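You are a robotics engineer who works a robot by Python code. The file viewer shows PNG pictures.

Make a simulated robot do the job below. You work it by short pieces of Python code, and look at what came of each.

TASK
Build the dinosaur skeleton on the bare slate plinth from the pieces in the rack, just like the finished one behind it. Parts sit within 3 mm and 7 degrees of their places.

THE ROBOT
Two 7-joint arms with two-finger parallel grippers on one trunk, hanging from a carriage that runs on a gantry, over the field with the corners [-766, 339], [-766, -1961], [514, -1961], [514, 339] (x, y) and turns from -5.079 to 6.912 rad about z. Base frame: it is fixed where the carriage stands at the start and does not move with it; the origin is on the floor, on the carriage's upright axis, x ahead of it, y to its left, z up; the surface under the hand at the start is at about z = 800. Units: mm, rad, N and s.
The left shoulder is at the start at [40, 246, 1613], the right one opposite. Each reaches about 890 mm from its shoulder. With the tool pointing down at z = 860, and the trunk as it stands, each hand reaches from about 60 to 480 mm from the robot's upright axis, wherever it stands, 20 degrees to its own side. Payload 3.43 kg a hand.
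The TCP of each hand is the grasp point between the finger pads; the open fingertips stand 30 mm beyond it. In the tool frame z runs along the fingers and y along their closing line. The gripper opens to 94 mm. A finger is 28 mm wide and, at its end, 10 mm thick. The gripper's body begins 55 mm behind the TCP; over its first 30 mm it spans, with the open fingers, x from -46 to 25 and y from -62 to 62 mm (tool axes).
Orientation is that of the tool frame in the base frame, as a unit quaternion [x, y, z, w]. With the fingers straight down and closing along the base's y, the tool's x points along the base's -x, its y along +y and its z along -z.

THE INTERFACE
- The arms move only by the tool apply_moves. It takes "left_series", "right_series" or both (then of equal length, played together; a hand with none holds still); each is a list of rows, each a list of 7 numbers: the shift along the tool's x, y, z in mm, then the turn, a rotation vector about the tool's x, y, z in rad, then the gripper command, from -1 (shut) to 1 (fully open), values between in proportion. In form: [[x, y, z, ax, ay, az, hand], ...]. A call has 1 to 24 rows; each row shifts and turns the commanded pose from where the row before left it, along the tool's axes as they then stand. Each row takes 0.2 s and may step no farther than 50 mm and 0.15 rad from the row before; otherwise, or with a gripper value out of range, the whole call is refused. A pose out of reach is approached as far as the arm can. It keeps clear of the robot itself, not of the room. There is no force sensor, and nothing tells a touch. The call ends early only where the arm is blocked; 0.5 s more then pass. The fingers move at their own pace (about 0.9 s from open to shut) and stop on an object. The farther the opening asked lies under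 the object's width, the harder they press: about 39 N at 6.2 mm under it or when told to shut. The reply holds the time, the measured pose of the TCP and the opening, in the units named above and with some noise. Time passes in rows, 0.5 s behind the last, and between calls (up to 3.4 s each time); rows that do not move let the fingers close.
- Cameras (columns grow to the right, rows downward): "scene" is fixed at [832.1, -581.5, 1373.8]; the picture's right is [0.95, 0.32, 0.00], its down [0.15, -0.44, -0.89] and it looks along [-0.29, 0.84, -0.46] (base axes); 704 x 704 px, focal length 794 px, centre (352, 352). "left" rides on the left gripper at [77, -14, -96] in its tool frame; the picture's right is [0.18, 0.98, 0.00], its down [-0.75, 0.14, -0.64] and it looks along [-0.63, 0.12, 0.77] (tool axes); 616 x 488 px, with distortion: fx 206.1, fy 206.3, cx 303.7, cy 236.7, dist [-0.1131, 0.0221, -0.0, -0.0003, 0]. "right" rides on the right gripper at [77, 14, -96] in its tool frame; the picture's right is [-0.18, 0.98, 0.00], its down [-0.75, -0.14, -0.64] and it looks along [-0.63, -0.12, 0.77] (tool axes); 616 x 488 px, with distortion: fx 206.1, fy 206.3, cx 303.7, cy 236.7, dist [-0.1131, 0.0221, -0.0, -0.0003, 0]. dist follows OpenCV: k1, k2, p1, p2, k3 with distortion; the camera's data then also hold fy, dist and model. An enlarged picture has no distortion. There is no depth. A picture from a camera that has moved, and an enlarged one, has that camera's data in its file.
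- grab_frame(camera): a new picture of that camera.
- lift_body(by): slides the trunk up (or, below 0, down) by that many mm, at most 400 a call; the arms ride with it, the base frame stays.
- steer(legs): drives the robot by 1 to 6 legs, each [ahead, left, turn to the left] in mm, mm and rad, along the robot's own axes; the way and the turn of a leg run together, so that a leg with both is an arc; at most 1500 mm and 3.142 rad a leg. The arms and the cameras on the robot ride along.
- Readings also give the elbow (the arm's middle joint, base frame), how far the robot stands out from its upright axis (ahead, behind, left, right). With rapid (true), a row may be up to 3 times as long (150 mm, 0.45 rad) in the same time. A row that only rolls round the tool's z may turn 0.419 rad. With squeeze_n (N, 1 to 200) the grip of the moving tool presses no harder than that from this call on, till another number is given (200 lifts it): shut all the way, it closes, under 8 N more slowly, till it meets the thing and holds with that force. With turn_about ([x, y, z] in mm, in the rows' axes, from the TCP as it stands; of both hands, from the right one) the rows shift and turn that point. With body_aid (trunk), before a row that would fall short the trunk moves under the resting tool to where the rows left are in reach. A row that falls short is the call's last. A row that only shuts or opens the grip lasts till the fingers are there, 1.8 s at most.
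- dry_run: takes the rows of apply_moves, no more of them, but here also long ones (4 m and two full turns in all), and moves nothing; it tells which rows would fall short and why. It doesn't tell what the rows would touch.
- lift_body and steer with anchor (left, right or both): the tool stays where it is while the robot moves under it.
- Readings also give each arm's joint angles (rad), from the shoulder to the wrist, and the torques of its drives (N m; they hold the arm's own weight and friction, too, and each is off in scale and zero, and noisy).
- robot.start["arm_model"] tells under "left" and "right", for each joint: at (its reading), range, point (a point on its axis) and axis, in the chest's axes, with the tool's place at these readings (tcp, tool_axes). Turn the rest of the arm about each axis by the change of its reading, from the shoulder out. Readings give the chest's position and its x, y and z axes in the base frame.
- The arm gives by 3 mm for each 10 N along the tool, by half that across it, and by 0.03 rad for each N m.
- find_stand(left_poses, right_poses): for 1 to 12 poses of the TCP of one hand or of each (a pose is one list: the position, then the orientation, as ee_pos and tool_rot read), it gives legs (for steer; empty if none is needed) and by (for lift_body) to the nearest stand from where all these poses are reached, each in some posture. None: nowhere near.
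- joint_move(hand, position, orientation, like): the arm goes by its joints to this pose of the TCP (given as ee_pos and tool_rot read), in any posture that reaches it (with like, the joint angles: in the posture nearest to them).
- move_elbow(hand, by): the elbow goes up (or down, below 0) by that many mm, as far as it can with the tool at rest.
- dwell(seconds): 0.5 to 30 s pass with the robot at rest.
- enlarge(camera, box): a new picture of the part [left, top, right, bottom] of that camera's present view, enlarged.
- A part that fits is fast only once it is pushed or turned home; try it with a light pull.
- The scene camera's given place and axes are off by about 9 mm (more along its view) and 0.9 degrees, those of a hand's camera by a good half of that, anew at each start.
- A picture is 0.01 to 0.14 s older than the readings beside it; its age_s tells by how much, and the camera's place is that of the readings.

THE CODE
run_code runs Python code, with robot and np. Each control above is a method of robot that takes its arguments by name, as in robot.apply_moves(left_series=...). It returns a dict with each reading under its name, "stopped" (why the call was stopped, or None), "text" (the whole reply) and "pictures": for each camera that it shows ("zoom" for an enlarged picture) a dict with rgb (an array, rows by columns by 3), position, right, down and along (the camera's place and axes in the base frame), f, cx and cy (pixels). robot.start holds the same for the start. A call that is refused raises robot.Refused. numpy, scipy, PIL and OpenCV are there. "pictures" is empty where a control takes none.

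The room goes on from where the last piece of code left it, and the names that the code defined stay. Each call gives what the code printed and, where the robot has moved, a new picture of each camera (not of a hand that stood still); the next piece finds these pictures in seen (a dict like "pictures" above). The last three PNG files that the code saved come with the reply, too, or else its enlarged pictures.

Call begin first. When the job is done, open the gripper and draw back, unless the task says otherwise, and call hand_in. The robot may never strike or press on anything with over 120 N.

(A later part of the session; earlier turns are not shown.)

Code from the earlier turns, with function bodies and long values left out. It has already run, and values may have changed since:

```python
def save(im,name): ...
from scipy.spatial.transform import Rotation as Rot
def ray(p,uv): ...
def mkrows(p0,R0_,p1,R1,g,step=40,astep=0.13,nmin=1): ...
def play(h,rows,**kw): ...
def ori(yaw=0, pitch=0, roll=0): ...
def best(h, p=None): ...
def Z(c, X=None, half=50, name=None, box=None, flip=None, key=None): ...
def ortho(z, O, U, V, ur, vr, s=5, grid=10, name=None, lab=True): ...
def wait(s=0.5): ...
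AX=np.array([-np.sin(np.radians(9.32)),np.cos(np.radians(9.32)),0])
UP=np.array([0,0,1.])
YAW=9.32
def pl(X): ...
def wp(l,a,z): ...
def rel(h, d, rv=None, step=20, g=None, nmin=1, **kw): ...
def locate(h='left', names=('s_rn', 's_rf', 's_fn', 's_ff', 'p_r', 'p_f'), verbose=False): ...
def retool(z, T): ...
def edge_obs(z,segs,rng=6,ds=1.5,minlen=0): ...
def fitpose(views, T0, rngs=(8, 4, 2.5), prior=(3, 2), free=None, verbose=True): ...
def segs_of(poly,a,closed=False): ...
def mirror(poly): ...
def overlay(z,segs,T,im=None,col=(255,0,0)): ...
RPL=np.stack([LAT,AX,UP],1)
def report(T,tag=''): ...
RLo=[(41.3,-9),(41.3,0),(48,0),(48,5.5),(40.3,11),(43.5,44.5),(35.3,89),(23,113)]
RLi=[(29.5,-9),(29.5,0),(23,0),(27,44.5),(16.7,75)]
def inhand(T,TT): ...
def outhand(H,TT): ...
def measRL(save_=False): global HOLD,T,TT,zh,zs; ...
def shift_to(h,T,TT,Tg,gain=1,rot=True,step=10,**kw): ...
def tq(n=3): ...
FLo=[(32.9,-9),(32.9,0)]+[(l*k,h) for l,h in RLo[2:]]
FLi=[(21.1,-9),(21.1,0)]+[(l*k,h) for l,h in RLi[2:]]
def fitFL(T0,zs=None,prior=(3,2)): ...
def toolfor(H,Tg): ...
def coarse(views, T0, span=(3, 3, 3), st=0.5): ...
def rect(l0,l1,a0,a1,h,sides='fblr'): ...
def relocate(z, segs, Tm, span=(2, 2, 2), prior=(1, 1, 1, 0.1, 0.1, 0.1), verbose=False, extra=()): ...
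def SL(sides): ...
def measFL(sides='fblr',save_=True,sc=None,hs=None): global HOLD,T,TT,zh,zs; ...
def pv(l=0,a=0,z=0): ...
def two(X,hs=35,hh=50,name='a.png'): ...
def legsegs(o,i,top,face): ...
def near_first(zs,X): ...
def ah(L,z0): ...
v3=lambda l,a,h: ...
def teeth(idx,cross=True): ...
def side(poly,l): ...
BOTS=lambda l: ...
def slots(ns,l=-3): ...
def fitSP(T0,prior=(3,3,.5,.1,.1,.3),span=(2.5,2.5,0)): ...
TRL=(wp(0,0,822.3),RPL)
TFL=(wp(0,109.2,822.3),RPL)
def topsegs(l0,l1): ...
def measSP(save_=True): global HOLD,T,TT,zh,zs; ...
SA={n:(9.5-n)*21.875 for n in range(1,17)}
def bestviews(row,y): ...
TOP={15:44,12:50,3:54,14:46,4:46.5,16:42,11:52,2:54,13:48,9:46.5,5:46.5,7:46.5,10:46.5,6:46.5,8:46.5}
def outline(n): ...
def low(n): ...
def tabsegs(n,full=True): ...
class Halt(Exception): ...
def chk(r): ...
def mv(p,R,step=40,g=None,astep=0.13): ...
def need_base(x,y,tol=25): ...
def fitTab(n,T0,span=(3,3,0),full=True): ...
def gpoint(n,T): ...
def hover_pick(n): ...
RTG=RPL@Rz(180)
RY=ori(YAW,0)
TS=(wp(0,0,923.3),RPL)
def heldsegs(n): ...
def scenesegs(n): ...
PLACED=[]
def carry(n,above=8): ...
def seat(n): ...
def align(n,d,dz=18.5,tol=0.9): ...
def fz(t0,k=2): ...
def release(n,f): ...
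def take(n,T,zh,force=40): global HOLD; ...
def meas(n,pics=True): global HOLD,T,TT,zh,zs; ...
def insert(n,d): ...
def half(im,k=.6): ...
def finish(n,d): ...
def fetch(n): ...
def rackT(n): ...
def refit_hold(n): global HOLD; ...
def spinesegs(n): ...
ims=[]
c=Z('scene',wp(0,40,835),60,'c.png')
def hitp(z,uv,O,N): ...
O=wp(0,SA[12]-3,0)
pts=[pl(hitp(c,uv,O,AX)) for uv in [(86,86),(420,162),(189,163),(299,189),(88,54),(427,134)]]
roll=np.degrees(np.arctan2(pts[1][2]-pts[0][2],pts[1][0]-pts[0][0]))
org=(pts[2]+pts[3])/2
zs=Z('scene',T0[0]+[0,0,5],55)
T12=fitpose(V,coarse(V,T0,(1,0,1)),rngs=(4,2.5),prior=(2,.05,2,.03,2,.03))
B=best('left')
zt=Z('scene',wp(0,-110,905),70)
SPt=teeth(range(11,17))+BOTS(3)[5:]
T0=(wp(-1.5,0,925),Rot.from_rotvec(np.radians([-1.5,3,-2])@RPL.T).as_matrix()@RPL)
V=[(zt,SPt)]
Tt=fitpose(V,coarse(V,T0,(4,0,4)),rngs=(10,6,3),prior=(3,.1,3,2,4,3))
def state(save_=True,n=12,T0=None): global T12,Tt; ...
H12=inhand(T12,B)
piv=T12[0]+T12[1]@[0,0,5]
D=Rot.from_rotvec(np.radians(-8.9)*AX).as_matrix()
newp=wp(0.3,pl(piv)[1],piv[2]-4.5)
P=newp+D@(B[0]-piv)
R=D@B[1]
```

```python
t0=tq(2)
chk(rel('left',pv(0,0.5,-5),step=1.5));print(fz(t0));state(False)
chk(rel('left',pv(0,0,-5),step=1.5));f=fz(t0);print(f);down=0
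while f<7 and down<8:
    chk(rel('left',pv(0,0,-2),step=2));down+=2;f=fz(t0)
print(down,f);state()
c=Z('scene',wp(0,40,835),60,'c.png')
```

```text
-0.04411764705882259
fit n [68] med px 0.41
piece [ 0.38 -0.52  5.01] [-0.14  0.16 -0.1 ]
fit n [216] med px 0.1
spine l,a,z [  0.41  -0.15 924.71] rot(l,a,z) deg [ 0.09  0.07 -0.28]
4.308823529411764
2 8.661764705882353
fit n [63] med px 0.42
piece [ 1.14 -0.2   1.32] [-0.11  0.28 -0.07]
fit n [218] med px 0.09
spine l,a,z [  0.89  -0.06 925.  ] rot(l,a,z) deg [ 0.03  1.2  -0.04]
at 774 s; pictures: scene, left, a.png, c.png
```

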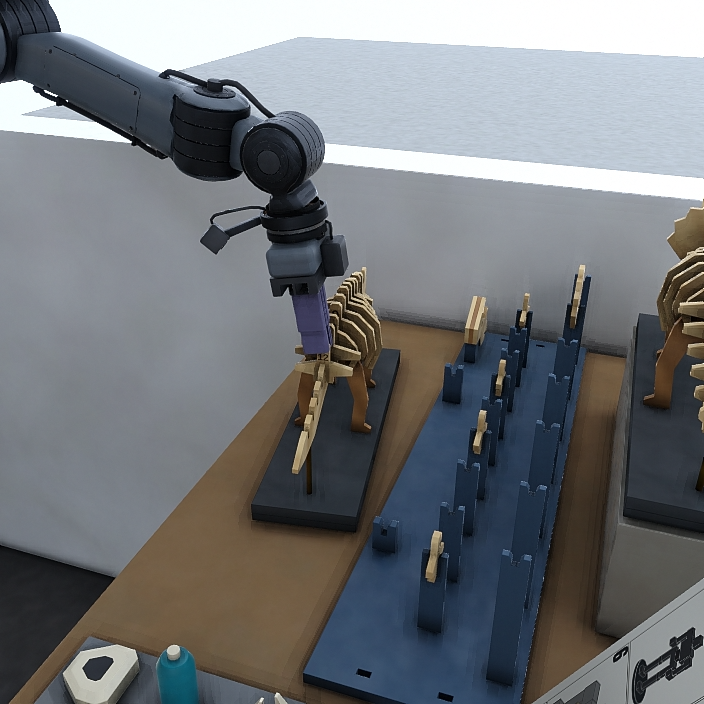

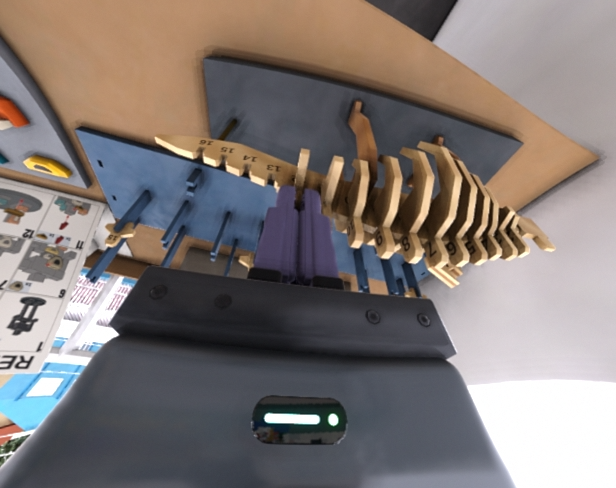

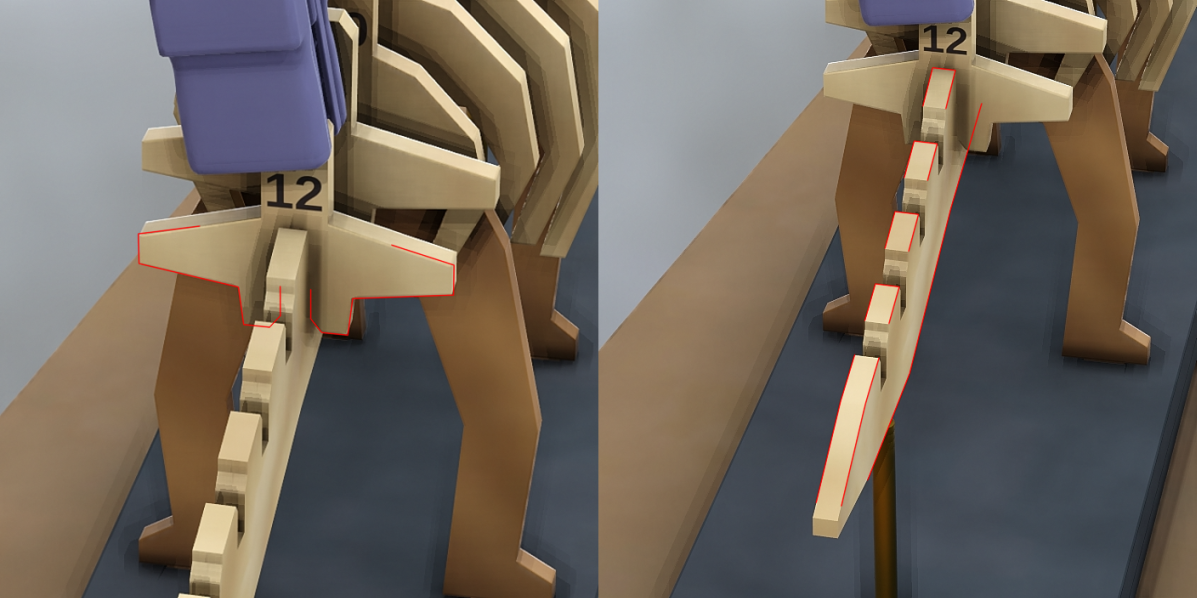

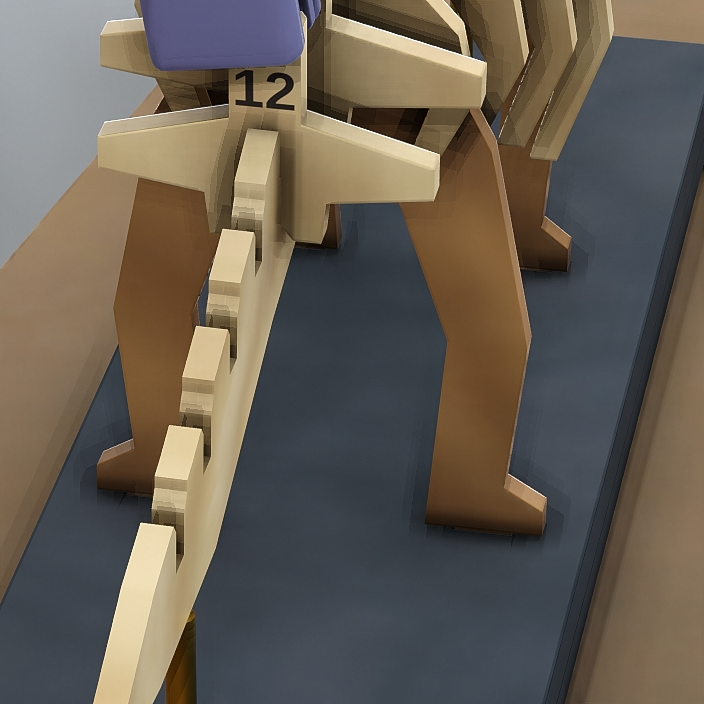

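```python
print('tool',pl(best('left')[0]))
i2=release(12,f)
mv(wp(-30,0,1075),ori(YAW,20),g=-1)
def frame_check(name='a.png'):
    global TRLn,TFLn
    need_base(235,0,30)
    mv(wp(-90,70,1000),ori(YAW,40));wait()
    # locate the camera by the plinth's edges and pins
    za=Z('left',wp(-20,0,870),70);zb=Z('left',wp(-20,109,870),70);zs=Z('scene',wp(0,20,870),70)
    save(np.hstack([za['rgb'],zb['rgb']]),name);return za,zb,zs
za,zb,zs=frame_check()
```

```text
tool [-10.02 -52.36 989.76]
base [233.7, 0.3, 1586.5] [235.3, 3.6, -0.007]
at 783 s; pictures: scene, right, left, a.png
```

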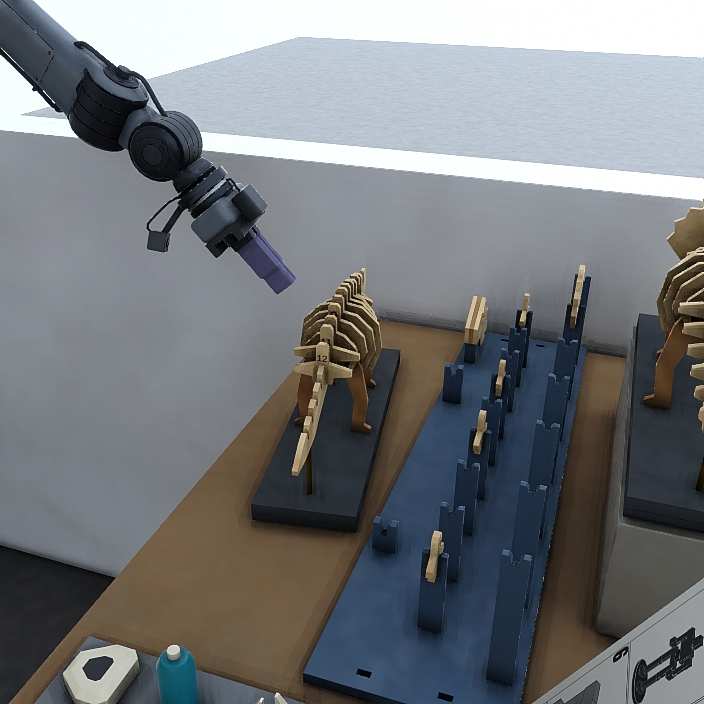

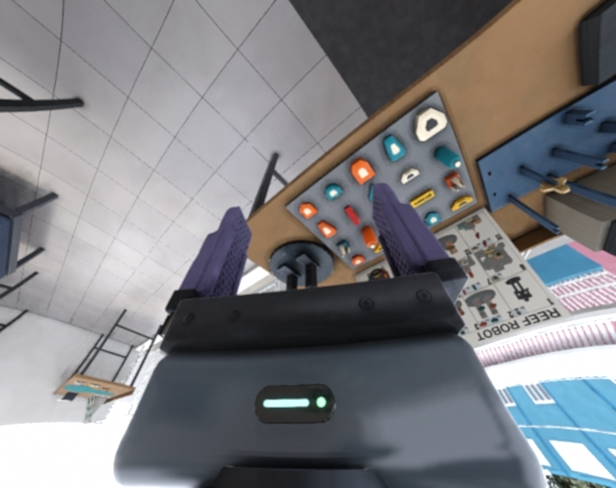

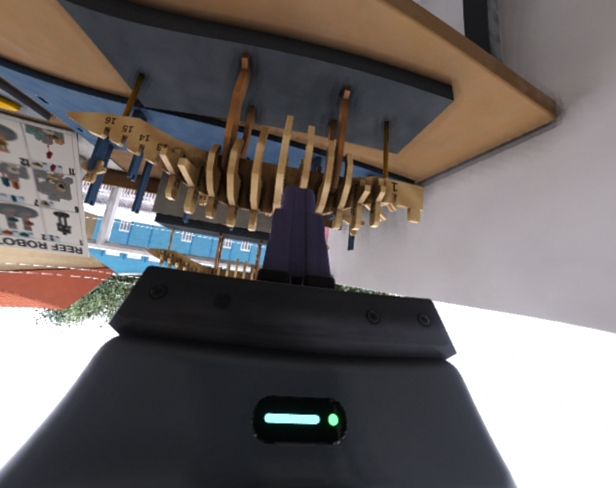

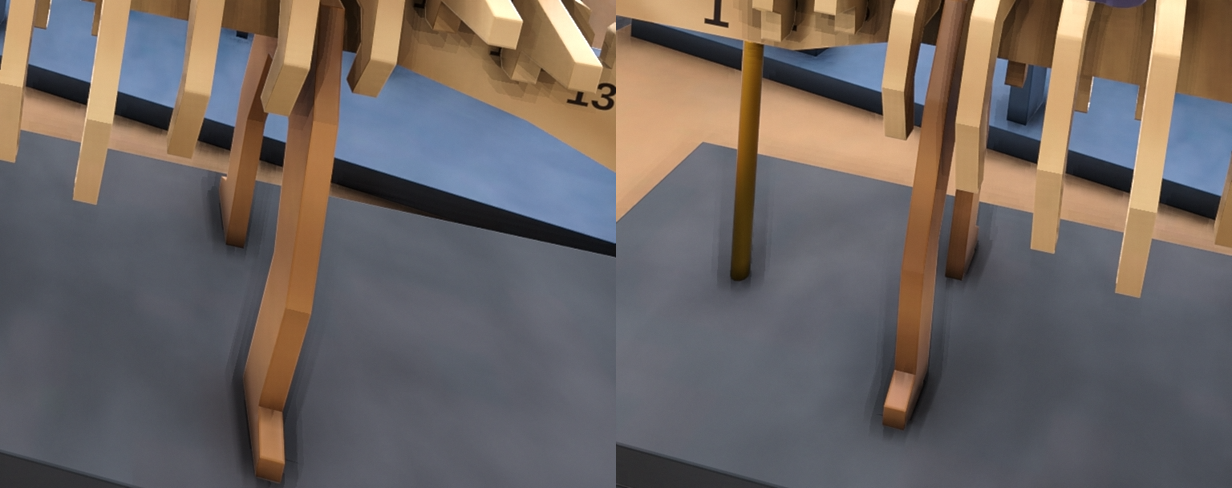

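```python
def pinsegs(a,top,cam):
    C=wp(0,a,0);d=C-cam;d[2]=0;d/=np.linalg.norm(d);nr=np.cross(d,UP)@RPL
    return [(v3(0,a,826-923.3)+s*3*nr,v3(0,a,top-12-923.3)+s*3*nr) for s in(-1,1)]
def legs_fit(za,zb,zs):
    S=segs_of(mirror(RLo[3:7]),-3)+segs_of(mirror(RLo[3:7]),3)+segs_of(RLi[2:4],3)+[(v3(-48,-3,5.5),v3(-48,3,5.5))]
    Ss=segs_of(RLo[2:6],-3)+segs_of(RLi[2:4],-3)+segs_of(mirror(RLo[2:6]),-3)
    V=[(za,S),(zs,Ss)];A=fitpose(V,coarse(V,TRL,(1,3,0)),rngs=(6,4,2.5));report(A,'rear');print(' top',pl(A[0]+A[1]@[0,0,101]))
    S2=segs_of(mirror(FLo[3:7]),-3)+segs_of(mirror(FLo[3:7]),3)+segs_of(FLi[2:4],-3)+[(v3(-36.6,-3,5.5),v3(-36.6,3,5.5))]
    V=[(zb,S2)];B=fitpose(V,coarse(V,TFL,(0,3,0)),rngs=(6,4,2.5),prior=(.2,3,.2,2,.1,.1));report(B,'front');print(' top',pl(B[0]+B[1]@[0,0,101]))
    return np.hstack([overlay(za,S,A),overlay(zb,S2,B)])
im=legs_fit(za,zb,zs)
def spine_check():
    ims=[]
    for a0,pa,top,ns in((-110,-131.17,883,(14,15,16)),(180,174.64,903,(1,))):
        mv(wp(-90,a0+14,1010),ori(YAW,40));wait()
        z=Z('left',wp(0,pa,890),62);Sp=pinsegs(pa,top,z['position'])
        A=fitpose([(z,Sp)],coarse([(z,Sp)],TS,(0,3,0)),rngs=(4,2.5),prior=(.05,3,.05,.05,.05,.05),verbose=False)
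        S=slots([k for k in ns if k not in PLACED])+(BOTS(-3)[6:]+side([(-148,-11.1),(-162.5,-14.8),(-187,-26.9)],-3) if pa<0 else side([(190,-20.3),(225.8,-20.3),(225.8,9.6)],-3)+side([(221.8,9.6),(221.8,23.6)],-3)+side([(207.8,9.6),(207.8,23.6)],-3))
        B=fitpose([(z,S)],coarse([(z,S)],TS,(0,5,3)),rngs=(4,2.5),prior=(.05,3,3,.1,.05,.05),verbose=False)
        print('pin seen at',pl(A[0])[1],'spine',pl(B[0]),'spine-pin da',pl(B[0])[1]-pl(A[0])[1]);ims.append(overlay(z,S,B,overlay(z,Sp,A),(0,255,0)))
    return np.hstack(ims)
save(np.vstack([im,spine_check()]),'a.png')
```

```text
fit n [149, 91] med px 0.23
rear l,a,z [ -0.08   0.5  821.87] rot(l,a,z) deg [ 0.19  0.15 -0.13]
 top [  0.19   0.16 922.87]
fit n [142] med px 0.16
front l,a,z [  0.58 109.18 822.3 ] rot(l,a,z) deg [-0.25  0.04  0.  ]
 top [  0.66 109.62 923.3 ]
pin seen at -1.1188715461847563 spine [  0.02  -0.89 923.11] spine-pin da 0.22825179092377523
pin seen at 1.1162338021244056 spine [  0.03   0.65 924.94] spine-pin da -0.4646644433318282
at 787 s; pictures: scene, left, a.png
```

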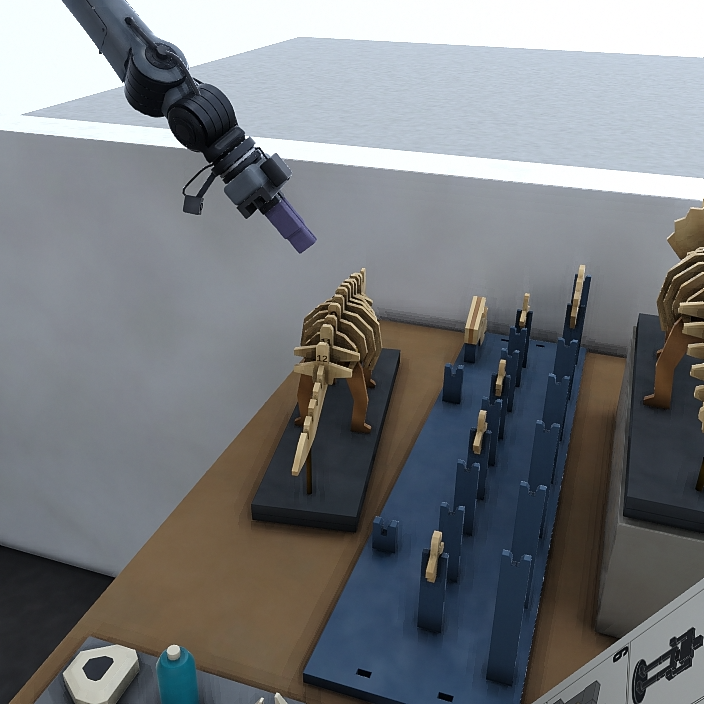

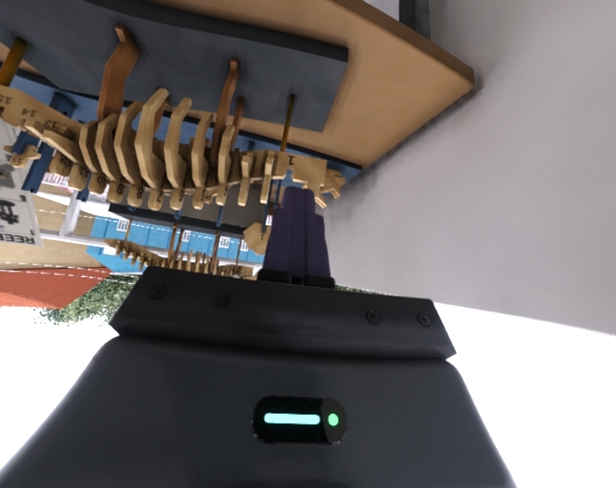

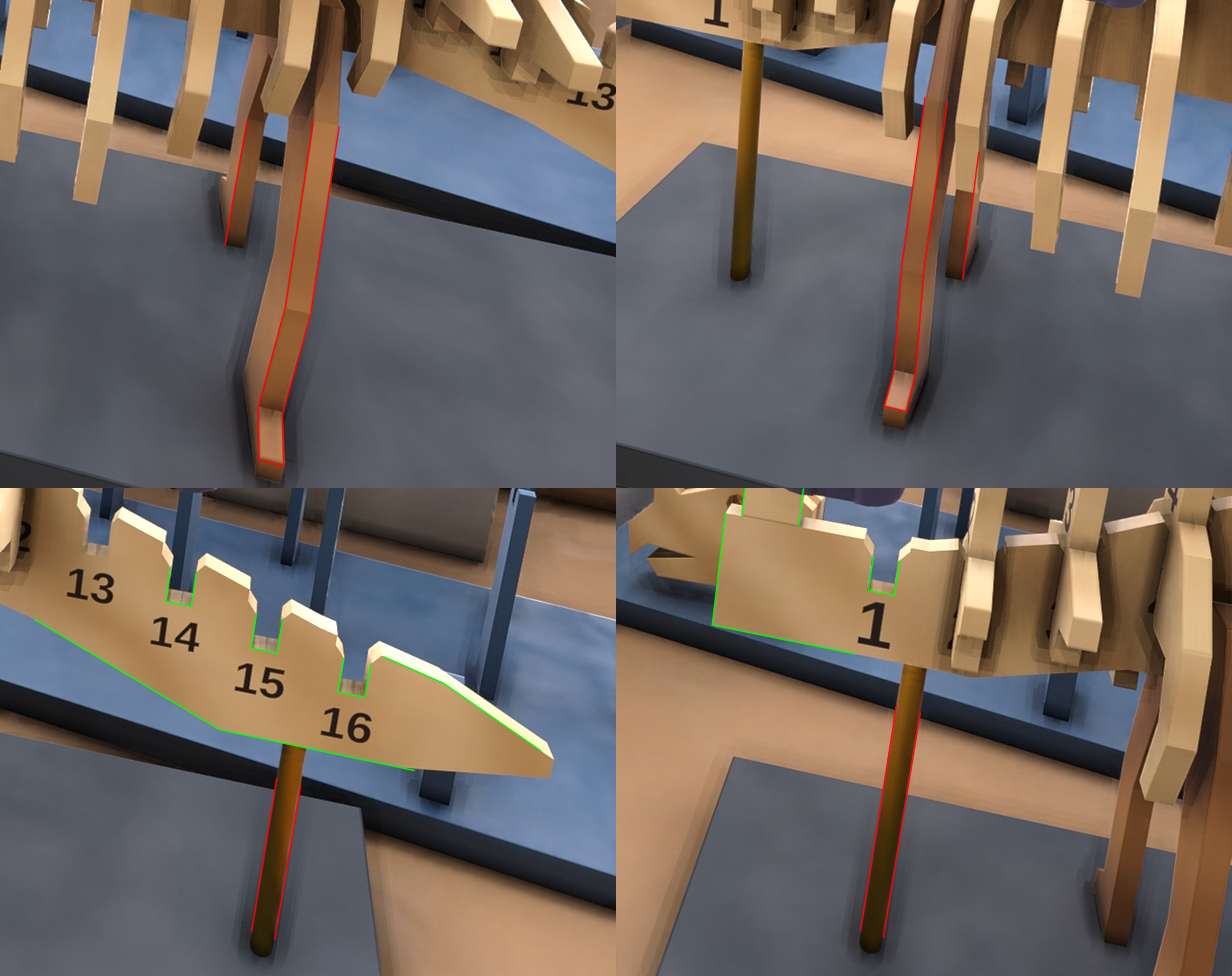

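```python
zt=Z('scene',wp(0,-110,905),70);V=[(zt,SPt)]
Tt=fitpose(V,coarse(V,(wp(0,0,924),RPL),(4,0,4)),rngs=(10,6,3),prior=(3,.1,3,2,4,3));report(Tt,'spine')
def fitTab(n,T0,span=(3,3,0),full=True):
    zh=Z('left',T0[0]+T0[1]@[8,0,TOP[n]-8],50);S=tabsegs(n,full);V=[(zh,S)]
    T=fitpose(V,coarse(V,T0,span,0.4),rngs=(3.5,2.5),prior=(1.5,1.5,.01,.02,.02,.02),verbose=False)
    off=T[0]-rackT(n)[0]
    if np.abs(off).max()>3.8: save(overlay(zh,S,T),'b.png');raise Halt('tab off %s'%off)
    return T,zh,S
def align(n,d,dz=19,tol=0.9):
    t0=tq(2)
    for i in range(4):
        chk(rel('left',pv(.3-d[0],-d[1],dz-d[2]),step=4));f=fz(t0)
        d,e,im=meas(n)
        if f>2.5 or abs(d[0])>2.8 or abs(d[1])>2.8 or abs(d[2]-dz)>3: save(im,'a.png');raise Halt('unexpected %s %s'%(f,d))
        if abs(d[0]-.3)<tol and abs(d[1])<tol: return d,im
    raise Halt('not aligned')
def fetch(n):
    T,zh,S=hover_pick(n);i1=overlay(zh,S,T);i2=take(n,T,zh)
    save(half(np.hstack([i1,i2])),'b.png')
    carry(n);d,e,im=meas(n);save(im,'a.png');return d,e
mv(wp(-40,190,1080),ori(YAW,15))
d,e=fetch(13)
```

```text
fit n [218] med px 0.11
spine l,a,z [  0.31  -0.13 923.61] rot(l,a,z) deg [ 0.35  0.02 -0.18]
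base [300.6, 90.4, 1586.5] [300.6, 88.6, -0.008]
13 found [729.   467.35 877.3 ] off [ 0.   -0.65 -0.  ]
13 grip pt in tool [-0.37 -0.19  0.05] width 4.5
hold [-0.89 -0.23 65.04]
base [234.5, -92.8, 1585.7] [235.4, -93.6, -0.01]
elbow [209.5, 173.2, 1255.8] [-0.291, 0.045, 0.065, 1.801, -0.829, -1.484, 0.951]
13 dl -1.23 da 0.82 dz 34.92 rot [-0.26 -0.54  0.24] corr [0.19 1.31 1.56] hold [-1.2  -0.3  66.42]
at 815 s; pictures: scene, right, left, b.png, a.png
```

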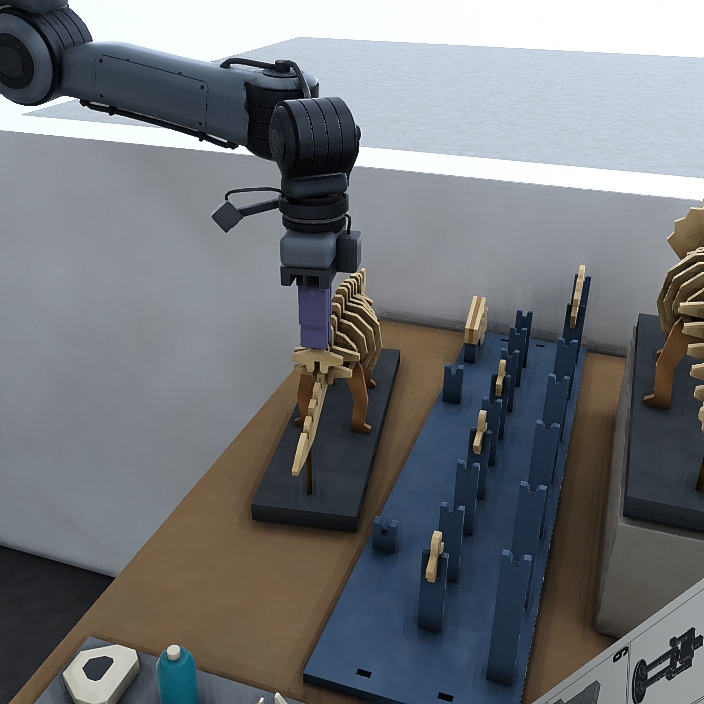

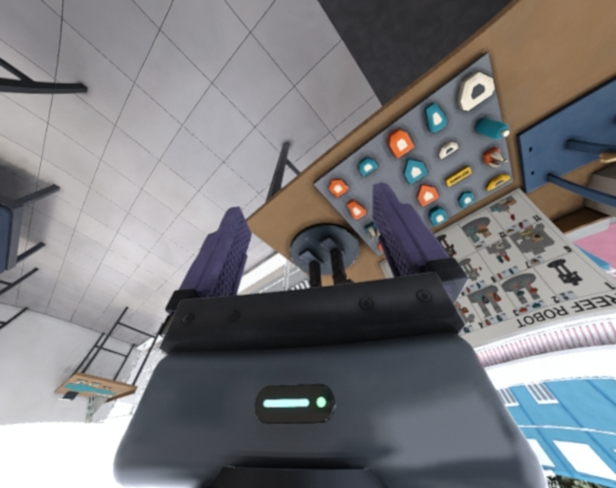

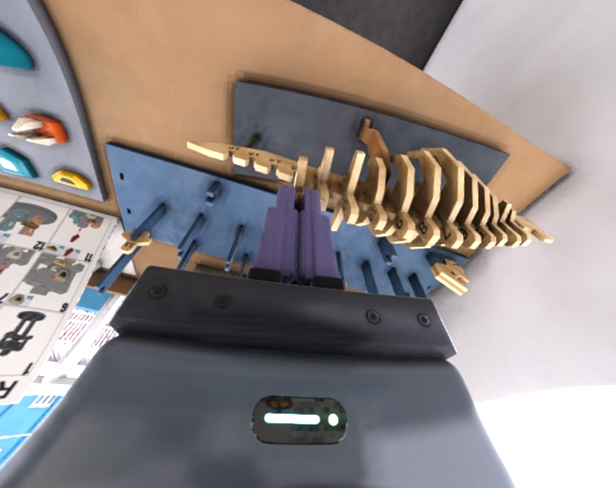

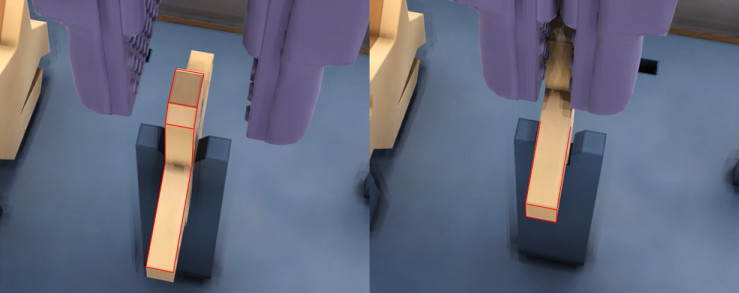

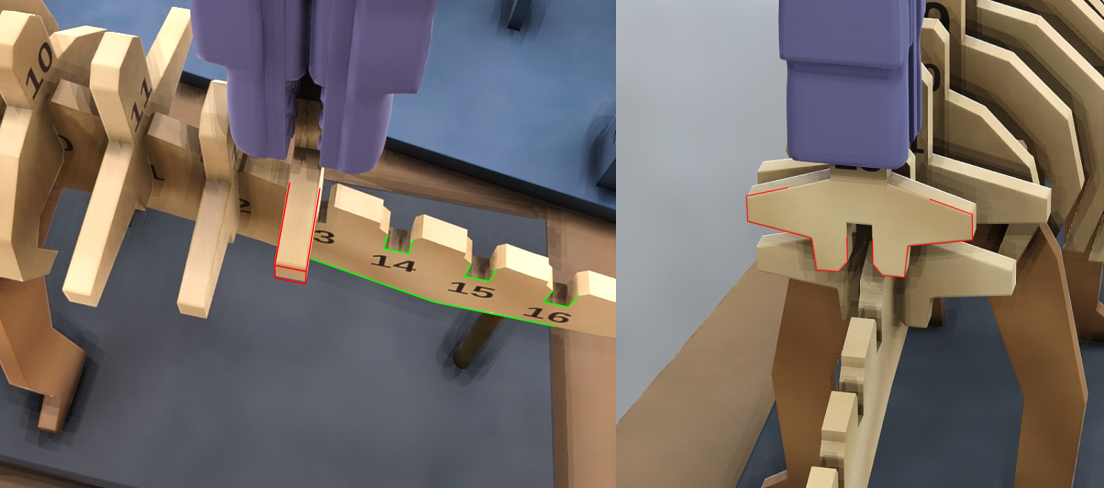

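```python
d,im=align(13,d)
save(finish(13,d-[.3,0,0]),'c.png')
d,e=fetch(14)
```

```text
13 dl 1.03 da -0.21 dz 19.68 rot [-0.18 -0.15  0.26] corr [0.34 0.95 1.97] hold [-1.39 -0.25 66.68]
mid force 0.4
pressed 4 force 8.8
13 dl 0.96 da -0.54 dz -0.94 rot [ 0.09 -0.42 -0.1 ] corr [-1.5   1.52  1.55] hold [-1.7  -0.16 66.34]
base [302.2, -29.0, 1586.7] [301.0, -25.0, -0.009]
14 found [729.35 143.58 877.3 ] off [ 0.35 -0.22 -0.  ]
14 grip pt in tool [ 0.13  0.32 -0.02] width 4.8
hold [ 0.14 -0.19 62.97]
base [235.5, -118.7, 1585.5] [234.7, -116.4, -0.008]
elbow [209.5, 149.6, 1254.2] [-0.281, 0.065, 0.049, 1.765, -0.731, -1.454, 0.869]
14 dl 0.85 da 1.51 dz 34.86 rot [-0.21 -0.25  0.1 ] corr [-0.92  1.44  1.2 ] hold [-1.27 -0.07 64.49]
at 857 s; pictures: scene, right, left, c.png, b.png, a.png
```

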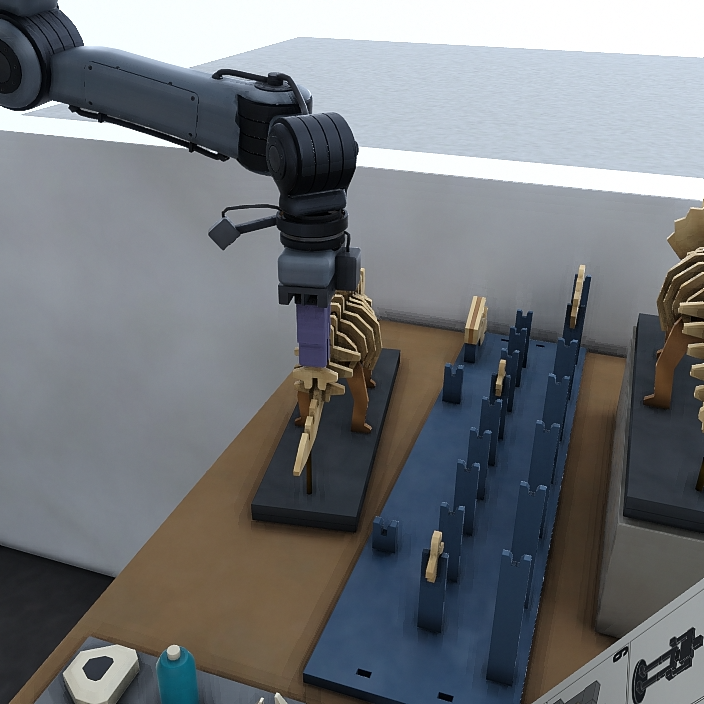

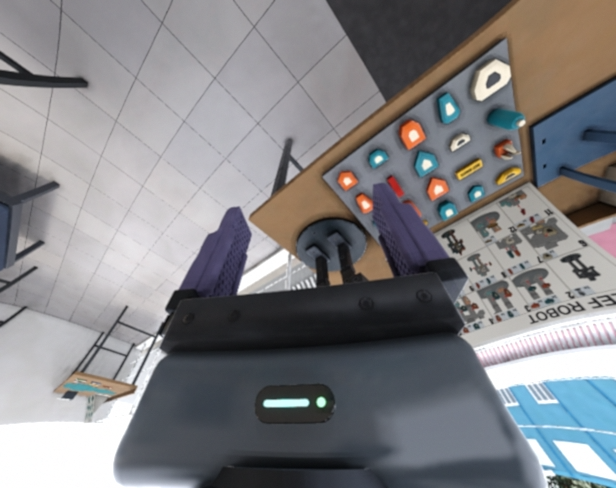

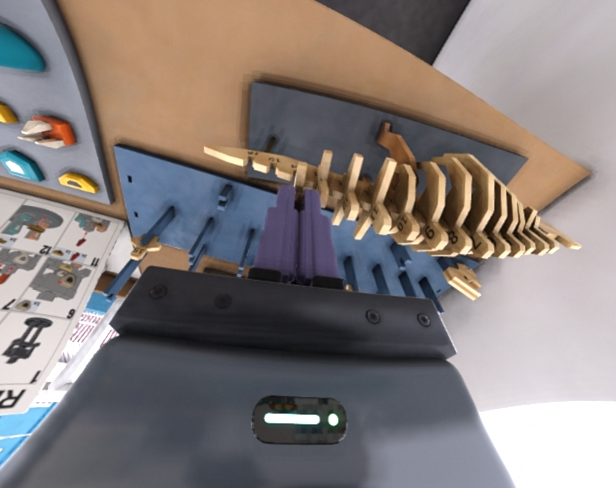

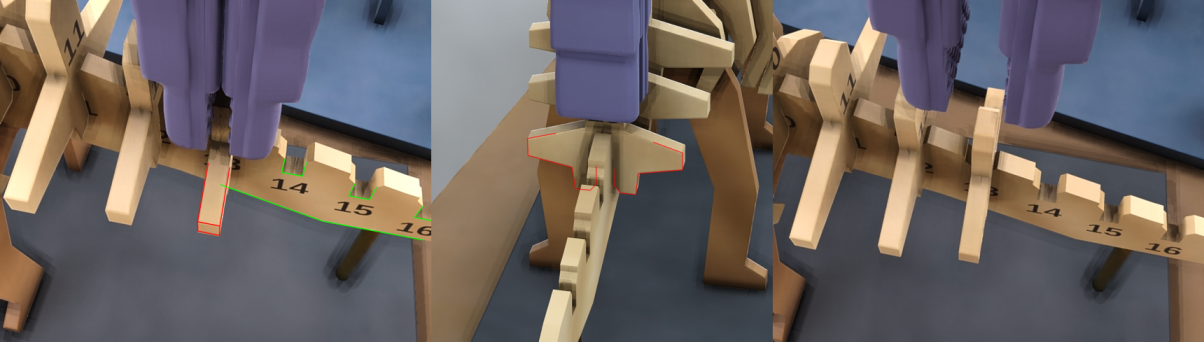

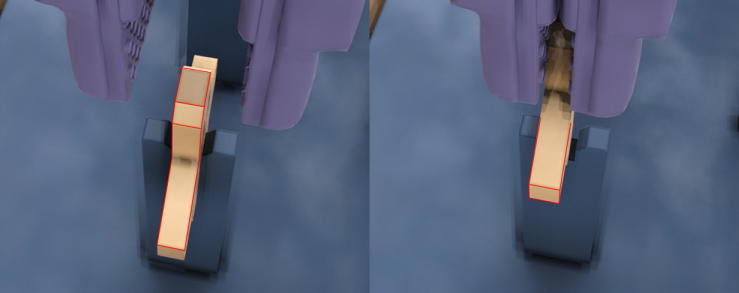

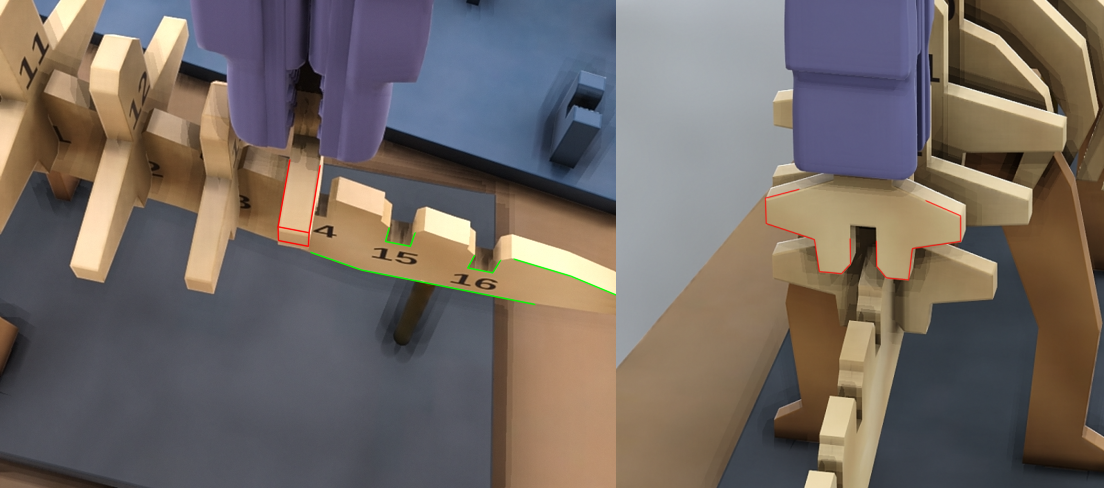

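```python
def tail_l(n):
    zt=Z('scene',wp(0,-140,900),50);S=teeth(range(min(n-1,15),17))+side([(-113,-38.8),(-160,-38.7)],3);V=[(zt,S)]
    T0=(wp(0,0,923.4),RPL);A=fitpose(V,coarse(V,T0,(3,0,1.5)),rngs=(6,3),prior=(3,.02,2,.02,.02,.02),verbose=False)
    print('tail',pl(A[0]));return pl(A[0])[0]
def align(n,d,l0=.3,dz=19,tol=0.9):
    t0=tq(2)
    for i in range(4):
        chk(rel('left',pv(l0-d[0],-d[1],dz-d[2]),step=4));f=fz(t0)
        d,e,im=meas(n)
        if f>2.5 or abs(d[0]-l0)>2.8 or abs(d[1])>2.8 or abs(d[2]-dz)>3: save(im,'a.png');raise Halt('unexpected %s %s'%(f,d))
        if abs(d[0]-l0)<tol and abs(d[1])<tol: return d-[l0,0,0],im
    raise Halt('not aligned')
l0=tail_l(14)
d,im=align(14,d,l0*.7)
save(finish(14,d),'c.png')
d,e=fetch(15)
```

```text
tail [  0.61   0.06 922.75]
14 dl -0.21 da -0.20 dz 19.24 rot [-0.31 -0.29  0.06] corr [-0.59  1.05  2.14] hold [-1.17 -0.07 64.53]
mid force -0.0
pressed 4 force 7.2
14 dl 1.03 da -0.51 dz -0.94 rot [-0.3  -0.34 -0.1 ] corr [-0.69  1.59  2.11] hold [-0.87 -0.09 64.45]
base [297.9, -138.3, 1586.1] [300.3, -139.1, -0.005]
15 found [728.93 -58.56 877.3 ] off [-0.07 -1.26 -0.  ]
15 grip pt in tool [ 0.51  0.34 -0.47] width 5.0
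hold [-0.08 -0.12 62.52]
base [235.3, -137.7, 1585.9] [235.2, -138.2, -0.007]
elbow [215.5, 135.6, 1250.0] [-0.269, 0.087, 0.01, 1.731, -0.688, -1.431, 0.867]
15 dl -1.04 da 1.18 dz 33.72 rot [-0.23 -0.61  0.2 ] corr [-0.16  1.54  1.06] hold [-1.62 -0.03 63.9 ]
at 897 s; pictures: scene, right, left, c.png, b.png, a.png
```

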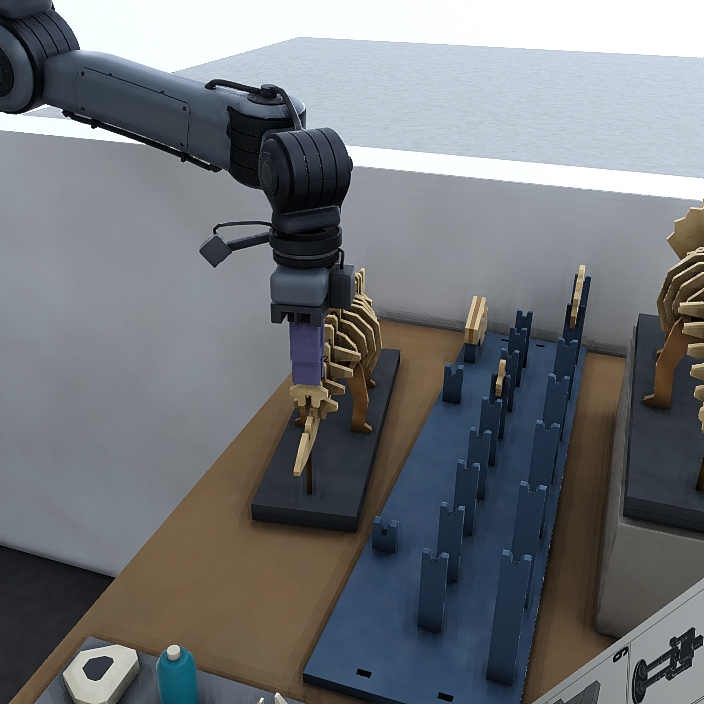

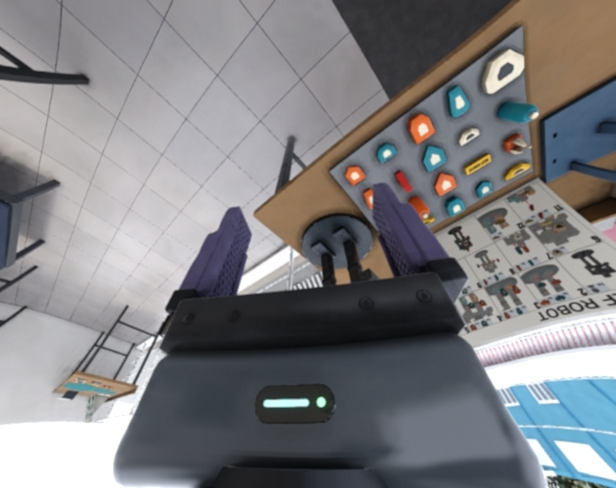

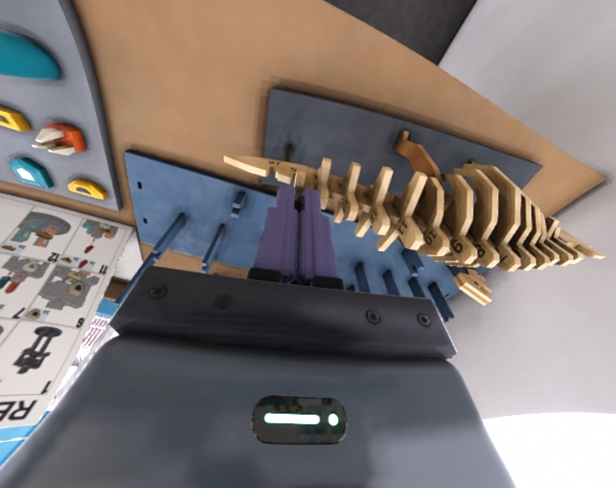

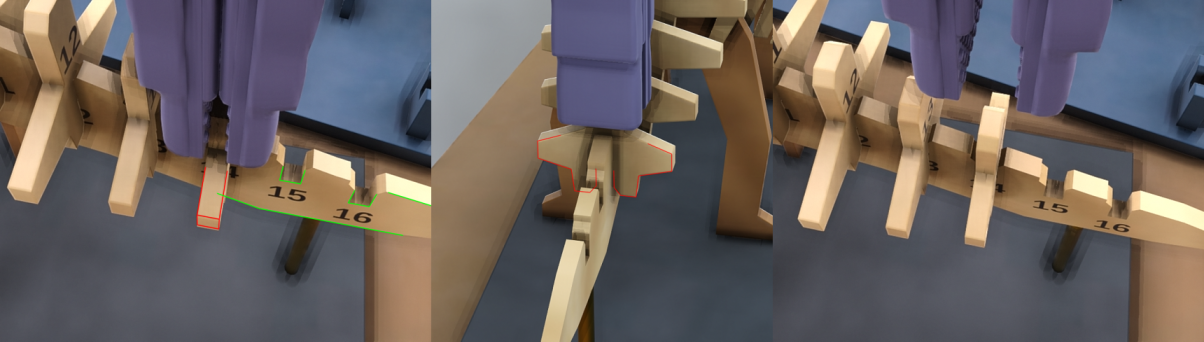

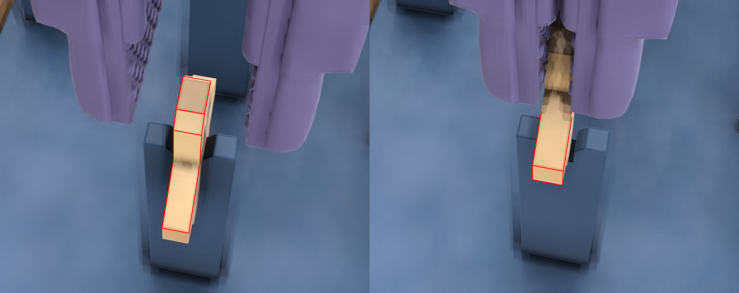

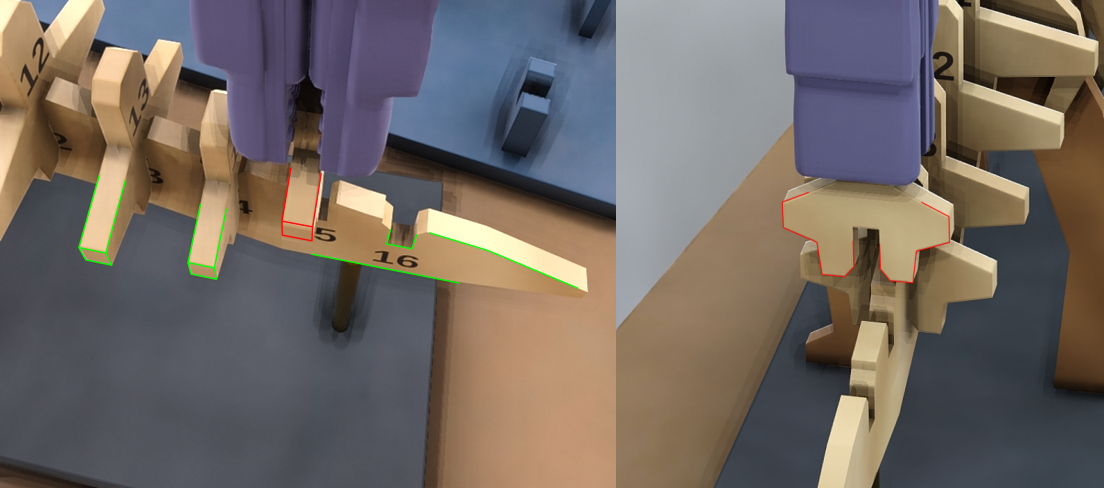

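```python
l0=tail_l(15)
d,im=align(15,d,l0*.7)
save(finish(15,d),'c.png')
d,e=fetch(16)
```

```text
tail [  0.76   0.12 922.62]
15 dl 0.90 da 0.27 dz 19.61 rot [-0.44 -0.89  0.14] corr [-0.38  2.1   1.  ] hold [-1.5  -0.03 63.75]
mid force 0.3
pressed 6 force 9.1
15 dl 1.57 da -0.11 dz -1.26 rot [-0.04 -0.67  0.03] corr [-1.5   2.23  1.69] hold [-1.61 -0.04 63.94]
base [300.8, -31.3, 1585.4] [299.5, -28.9, -0.006]
16 found [729.27 272.12 877.3 ] off [ 0.27 -0.18  0.  ]
16 grip pt in tool [ 0.41 -0.22  0.71] width 4.7
hold [ 0.26 -0.3  62.7 ]
base [234.4, -149.2, 1587.3] [236.5, -150.3, -0.003]
elbow [223.3, 131.8, 1253.3] [-0.246, 0.11, -0.044, 1.7, -0.656, -1.415, 0.887]
16 dl 0.10 da 3.01 dz 34.54 rot [-0.3   0.04 -0.24] corr [-0.31  2.52  1.89] hold [-1.   -0.11 64.52]
at 940 s; pictures: scene, right, left, c.png, b.png, a.png
```

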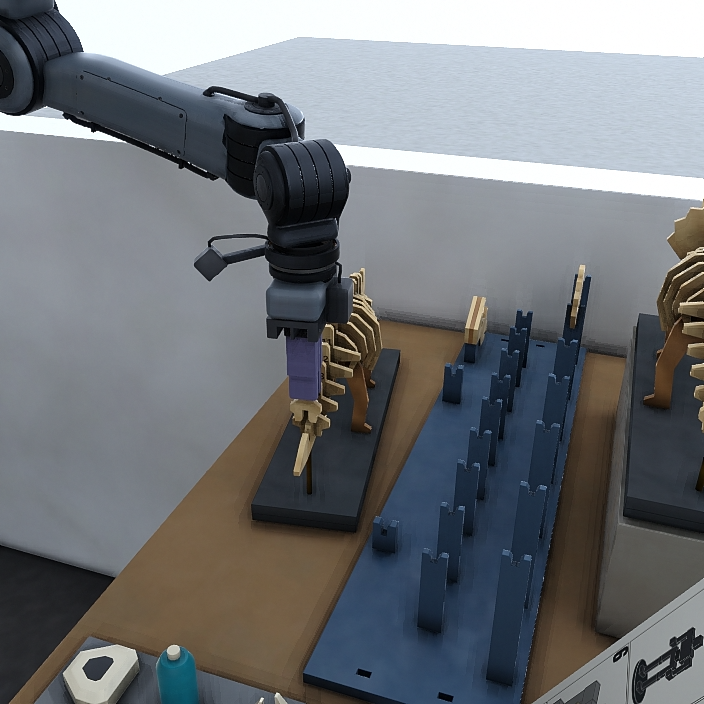

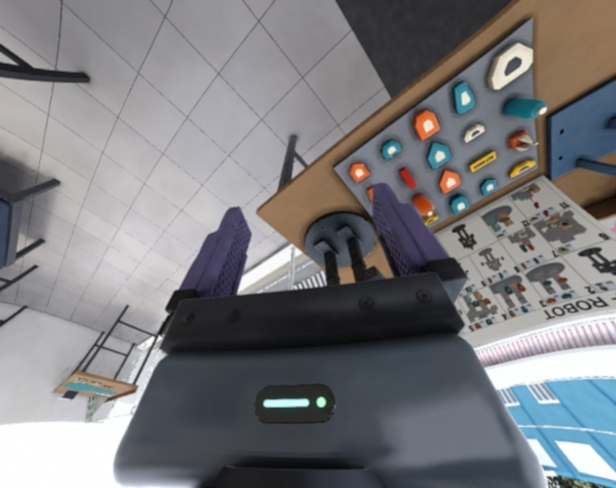

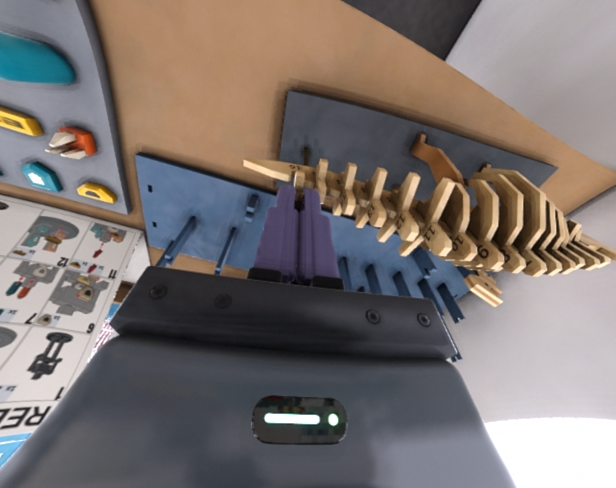

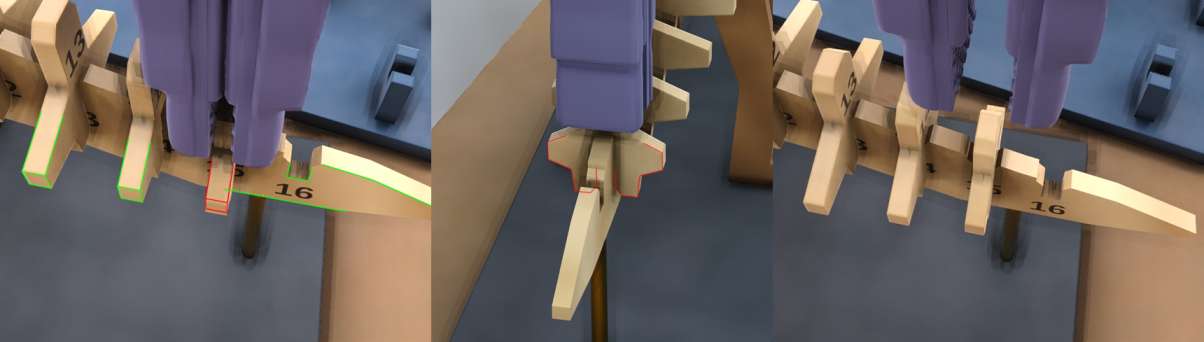

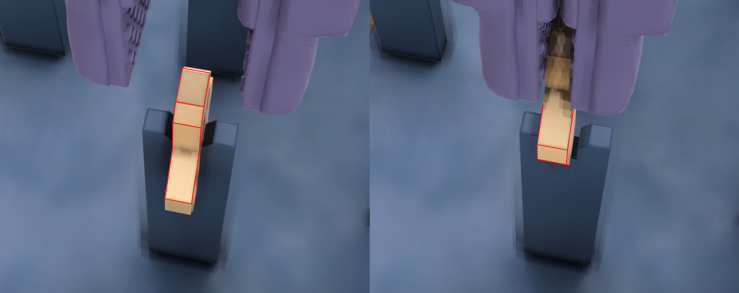

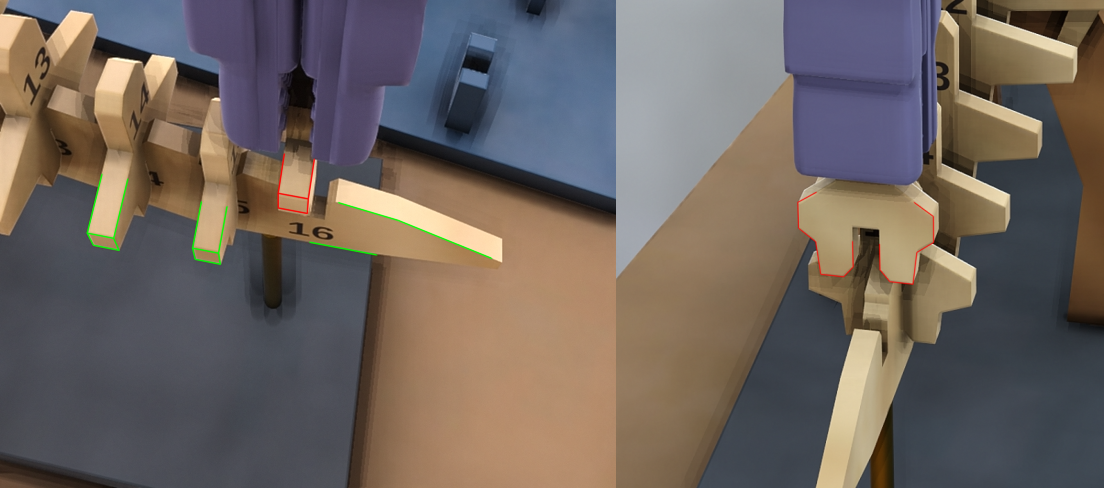

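```python
_rel=relocate
def relocate(z,segs,Tm,span=(2,2,2),**kw): return _rel(z,segs,Tm,span=(span[0],3.5 if span[1]==2 else span[1],3 if span[2]==2 else span[2]),**kw)
l0=tail_l(16);d,e,im=meas(16)
d,im=align(16,d,l0*.7)
save(finish(16,d),'c.png')
P,R=best('left');mv([P[0],P[1],1080],R)
need_base(280,90)
mv([640,430,1085],ori(0,45),g=-1);wait()
zf=Z('left',[796,398,965],55)
ia=ortho(zf,[796,0,0],[0,1,0],[0,0,1],(453,343),(915,1020),5,10)
mv([590,490,1010],ori(0,30));wait()
zk=Z('left',[650,490,860],62)
ib=ortho(zk,[650,0,0],[0,1,0],[0,0,1],(550,440),(810,915),5,10)
save(np.hstack([ia,ib]),'a.png')
```

```text
tail [  1.72  -0.04 923.91]
16 dl 0.17 da 2.83 dz 34.69 rot [ 0.03 -0.03 -0.22] corr [-0.59  1.93  2.44] hold [-1.28 -0.07 64.92]
16 dl 2.32 da 0.02 dz 18.47 rot [-0.13  0.01 -0.23] corr [0.02 2.87 1.66] hold [-1.06 -0.09 64.74]
16 dl 1.50 da -0.72 dz 18.81 rot [ 0.04 -0.11 -0.2 ] corr [-0.77  1.72  1.82] hold [-1.23 -0.07 64.55]
mid force 0.2
pressed 6 force 8.6
16 dl 1.67 da 0.28 dz -1.94 rot [ 0.07 -0.3  -0.18] corr [-1.05  2.32  1.7 ] hold [-1.15 -0.03 64.4 ]
Traceback (most recent call last):
  File "code93", line 6, in <module>
    save(finish(16,d),'c.png')
         ~~~~~~^^^^^^
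  File "code73", line 26, in finish
    d,f,im,t0=insert(n,d);i2=release(n,f);return half(np.hstack([im,i2]),.7)
              ~~~~~~^^^^^
  File "code73", line 22, in insert
    if abs(d[2])>1.5: save(im,'a.png');raise Halt('not at depth')
                                       ^^^^^^^^^^^^^^^^^^^^^^^^^^
Halt: not at depth
at 954 s; pictures: scene, left, a.png
```

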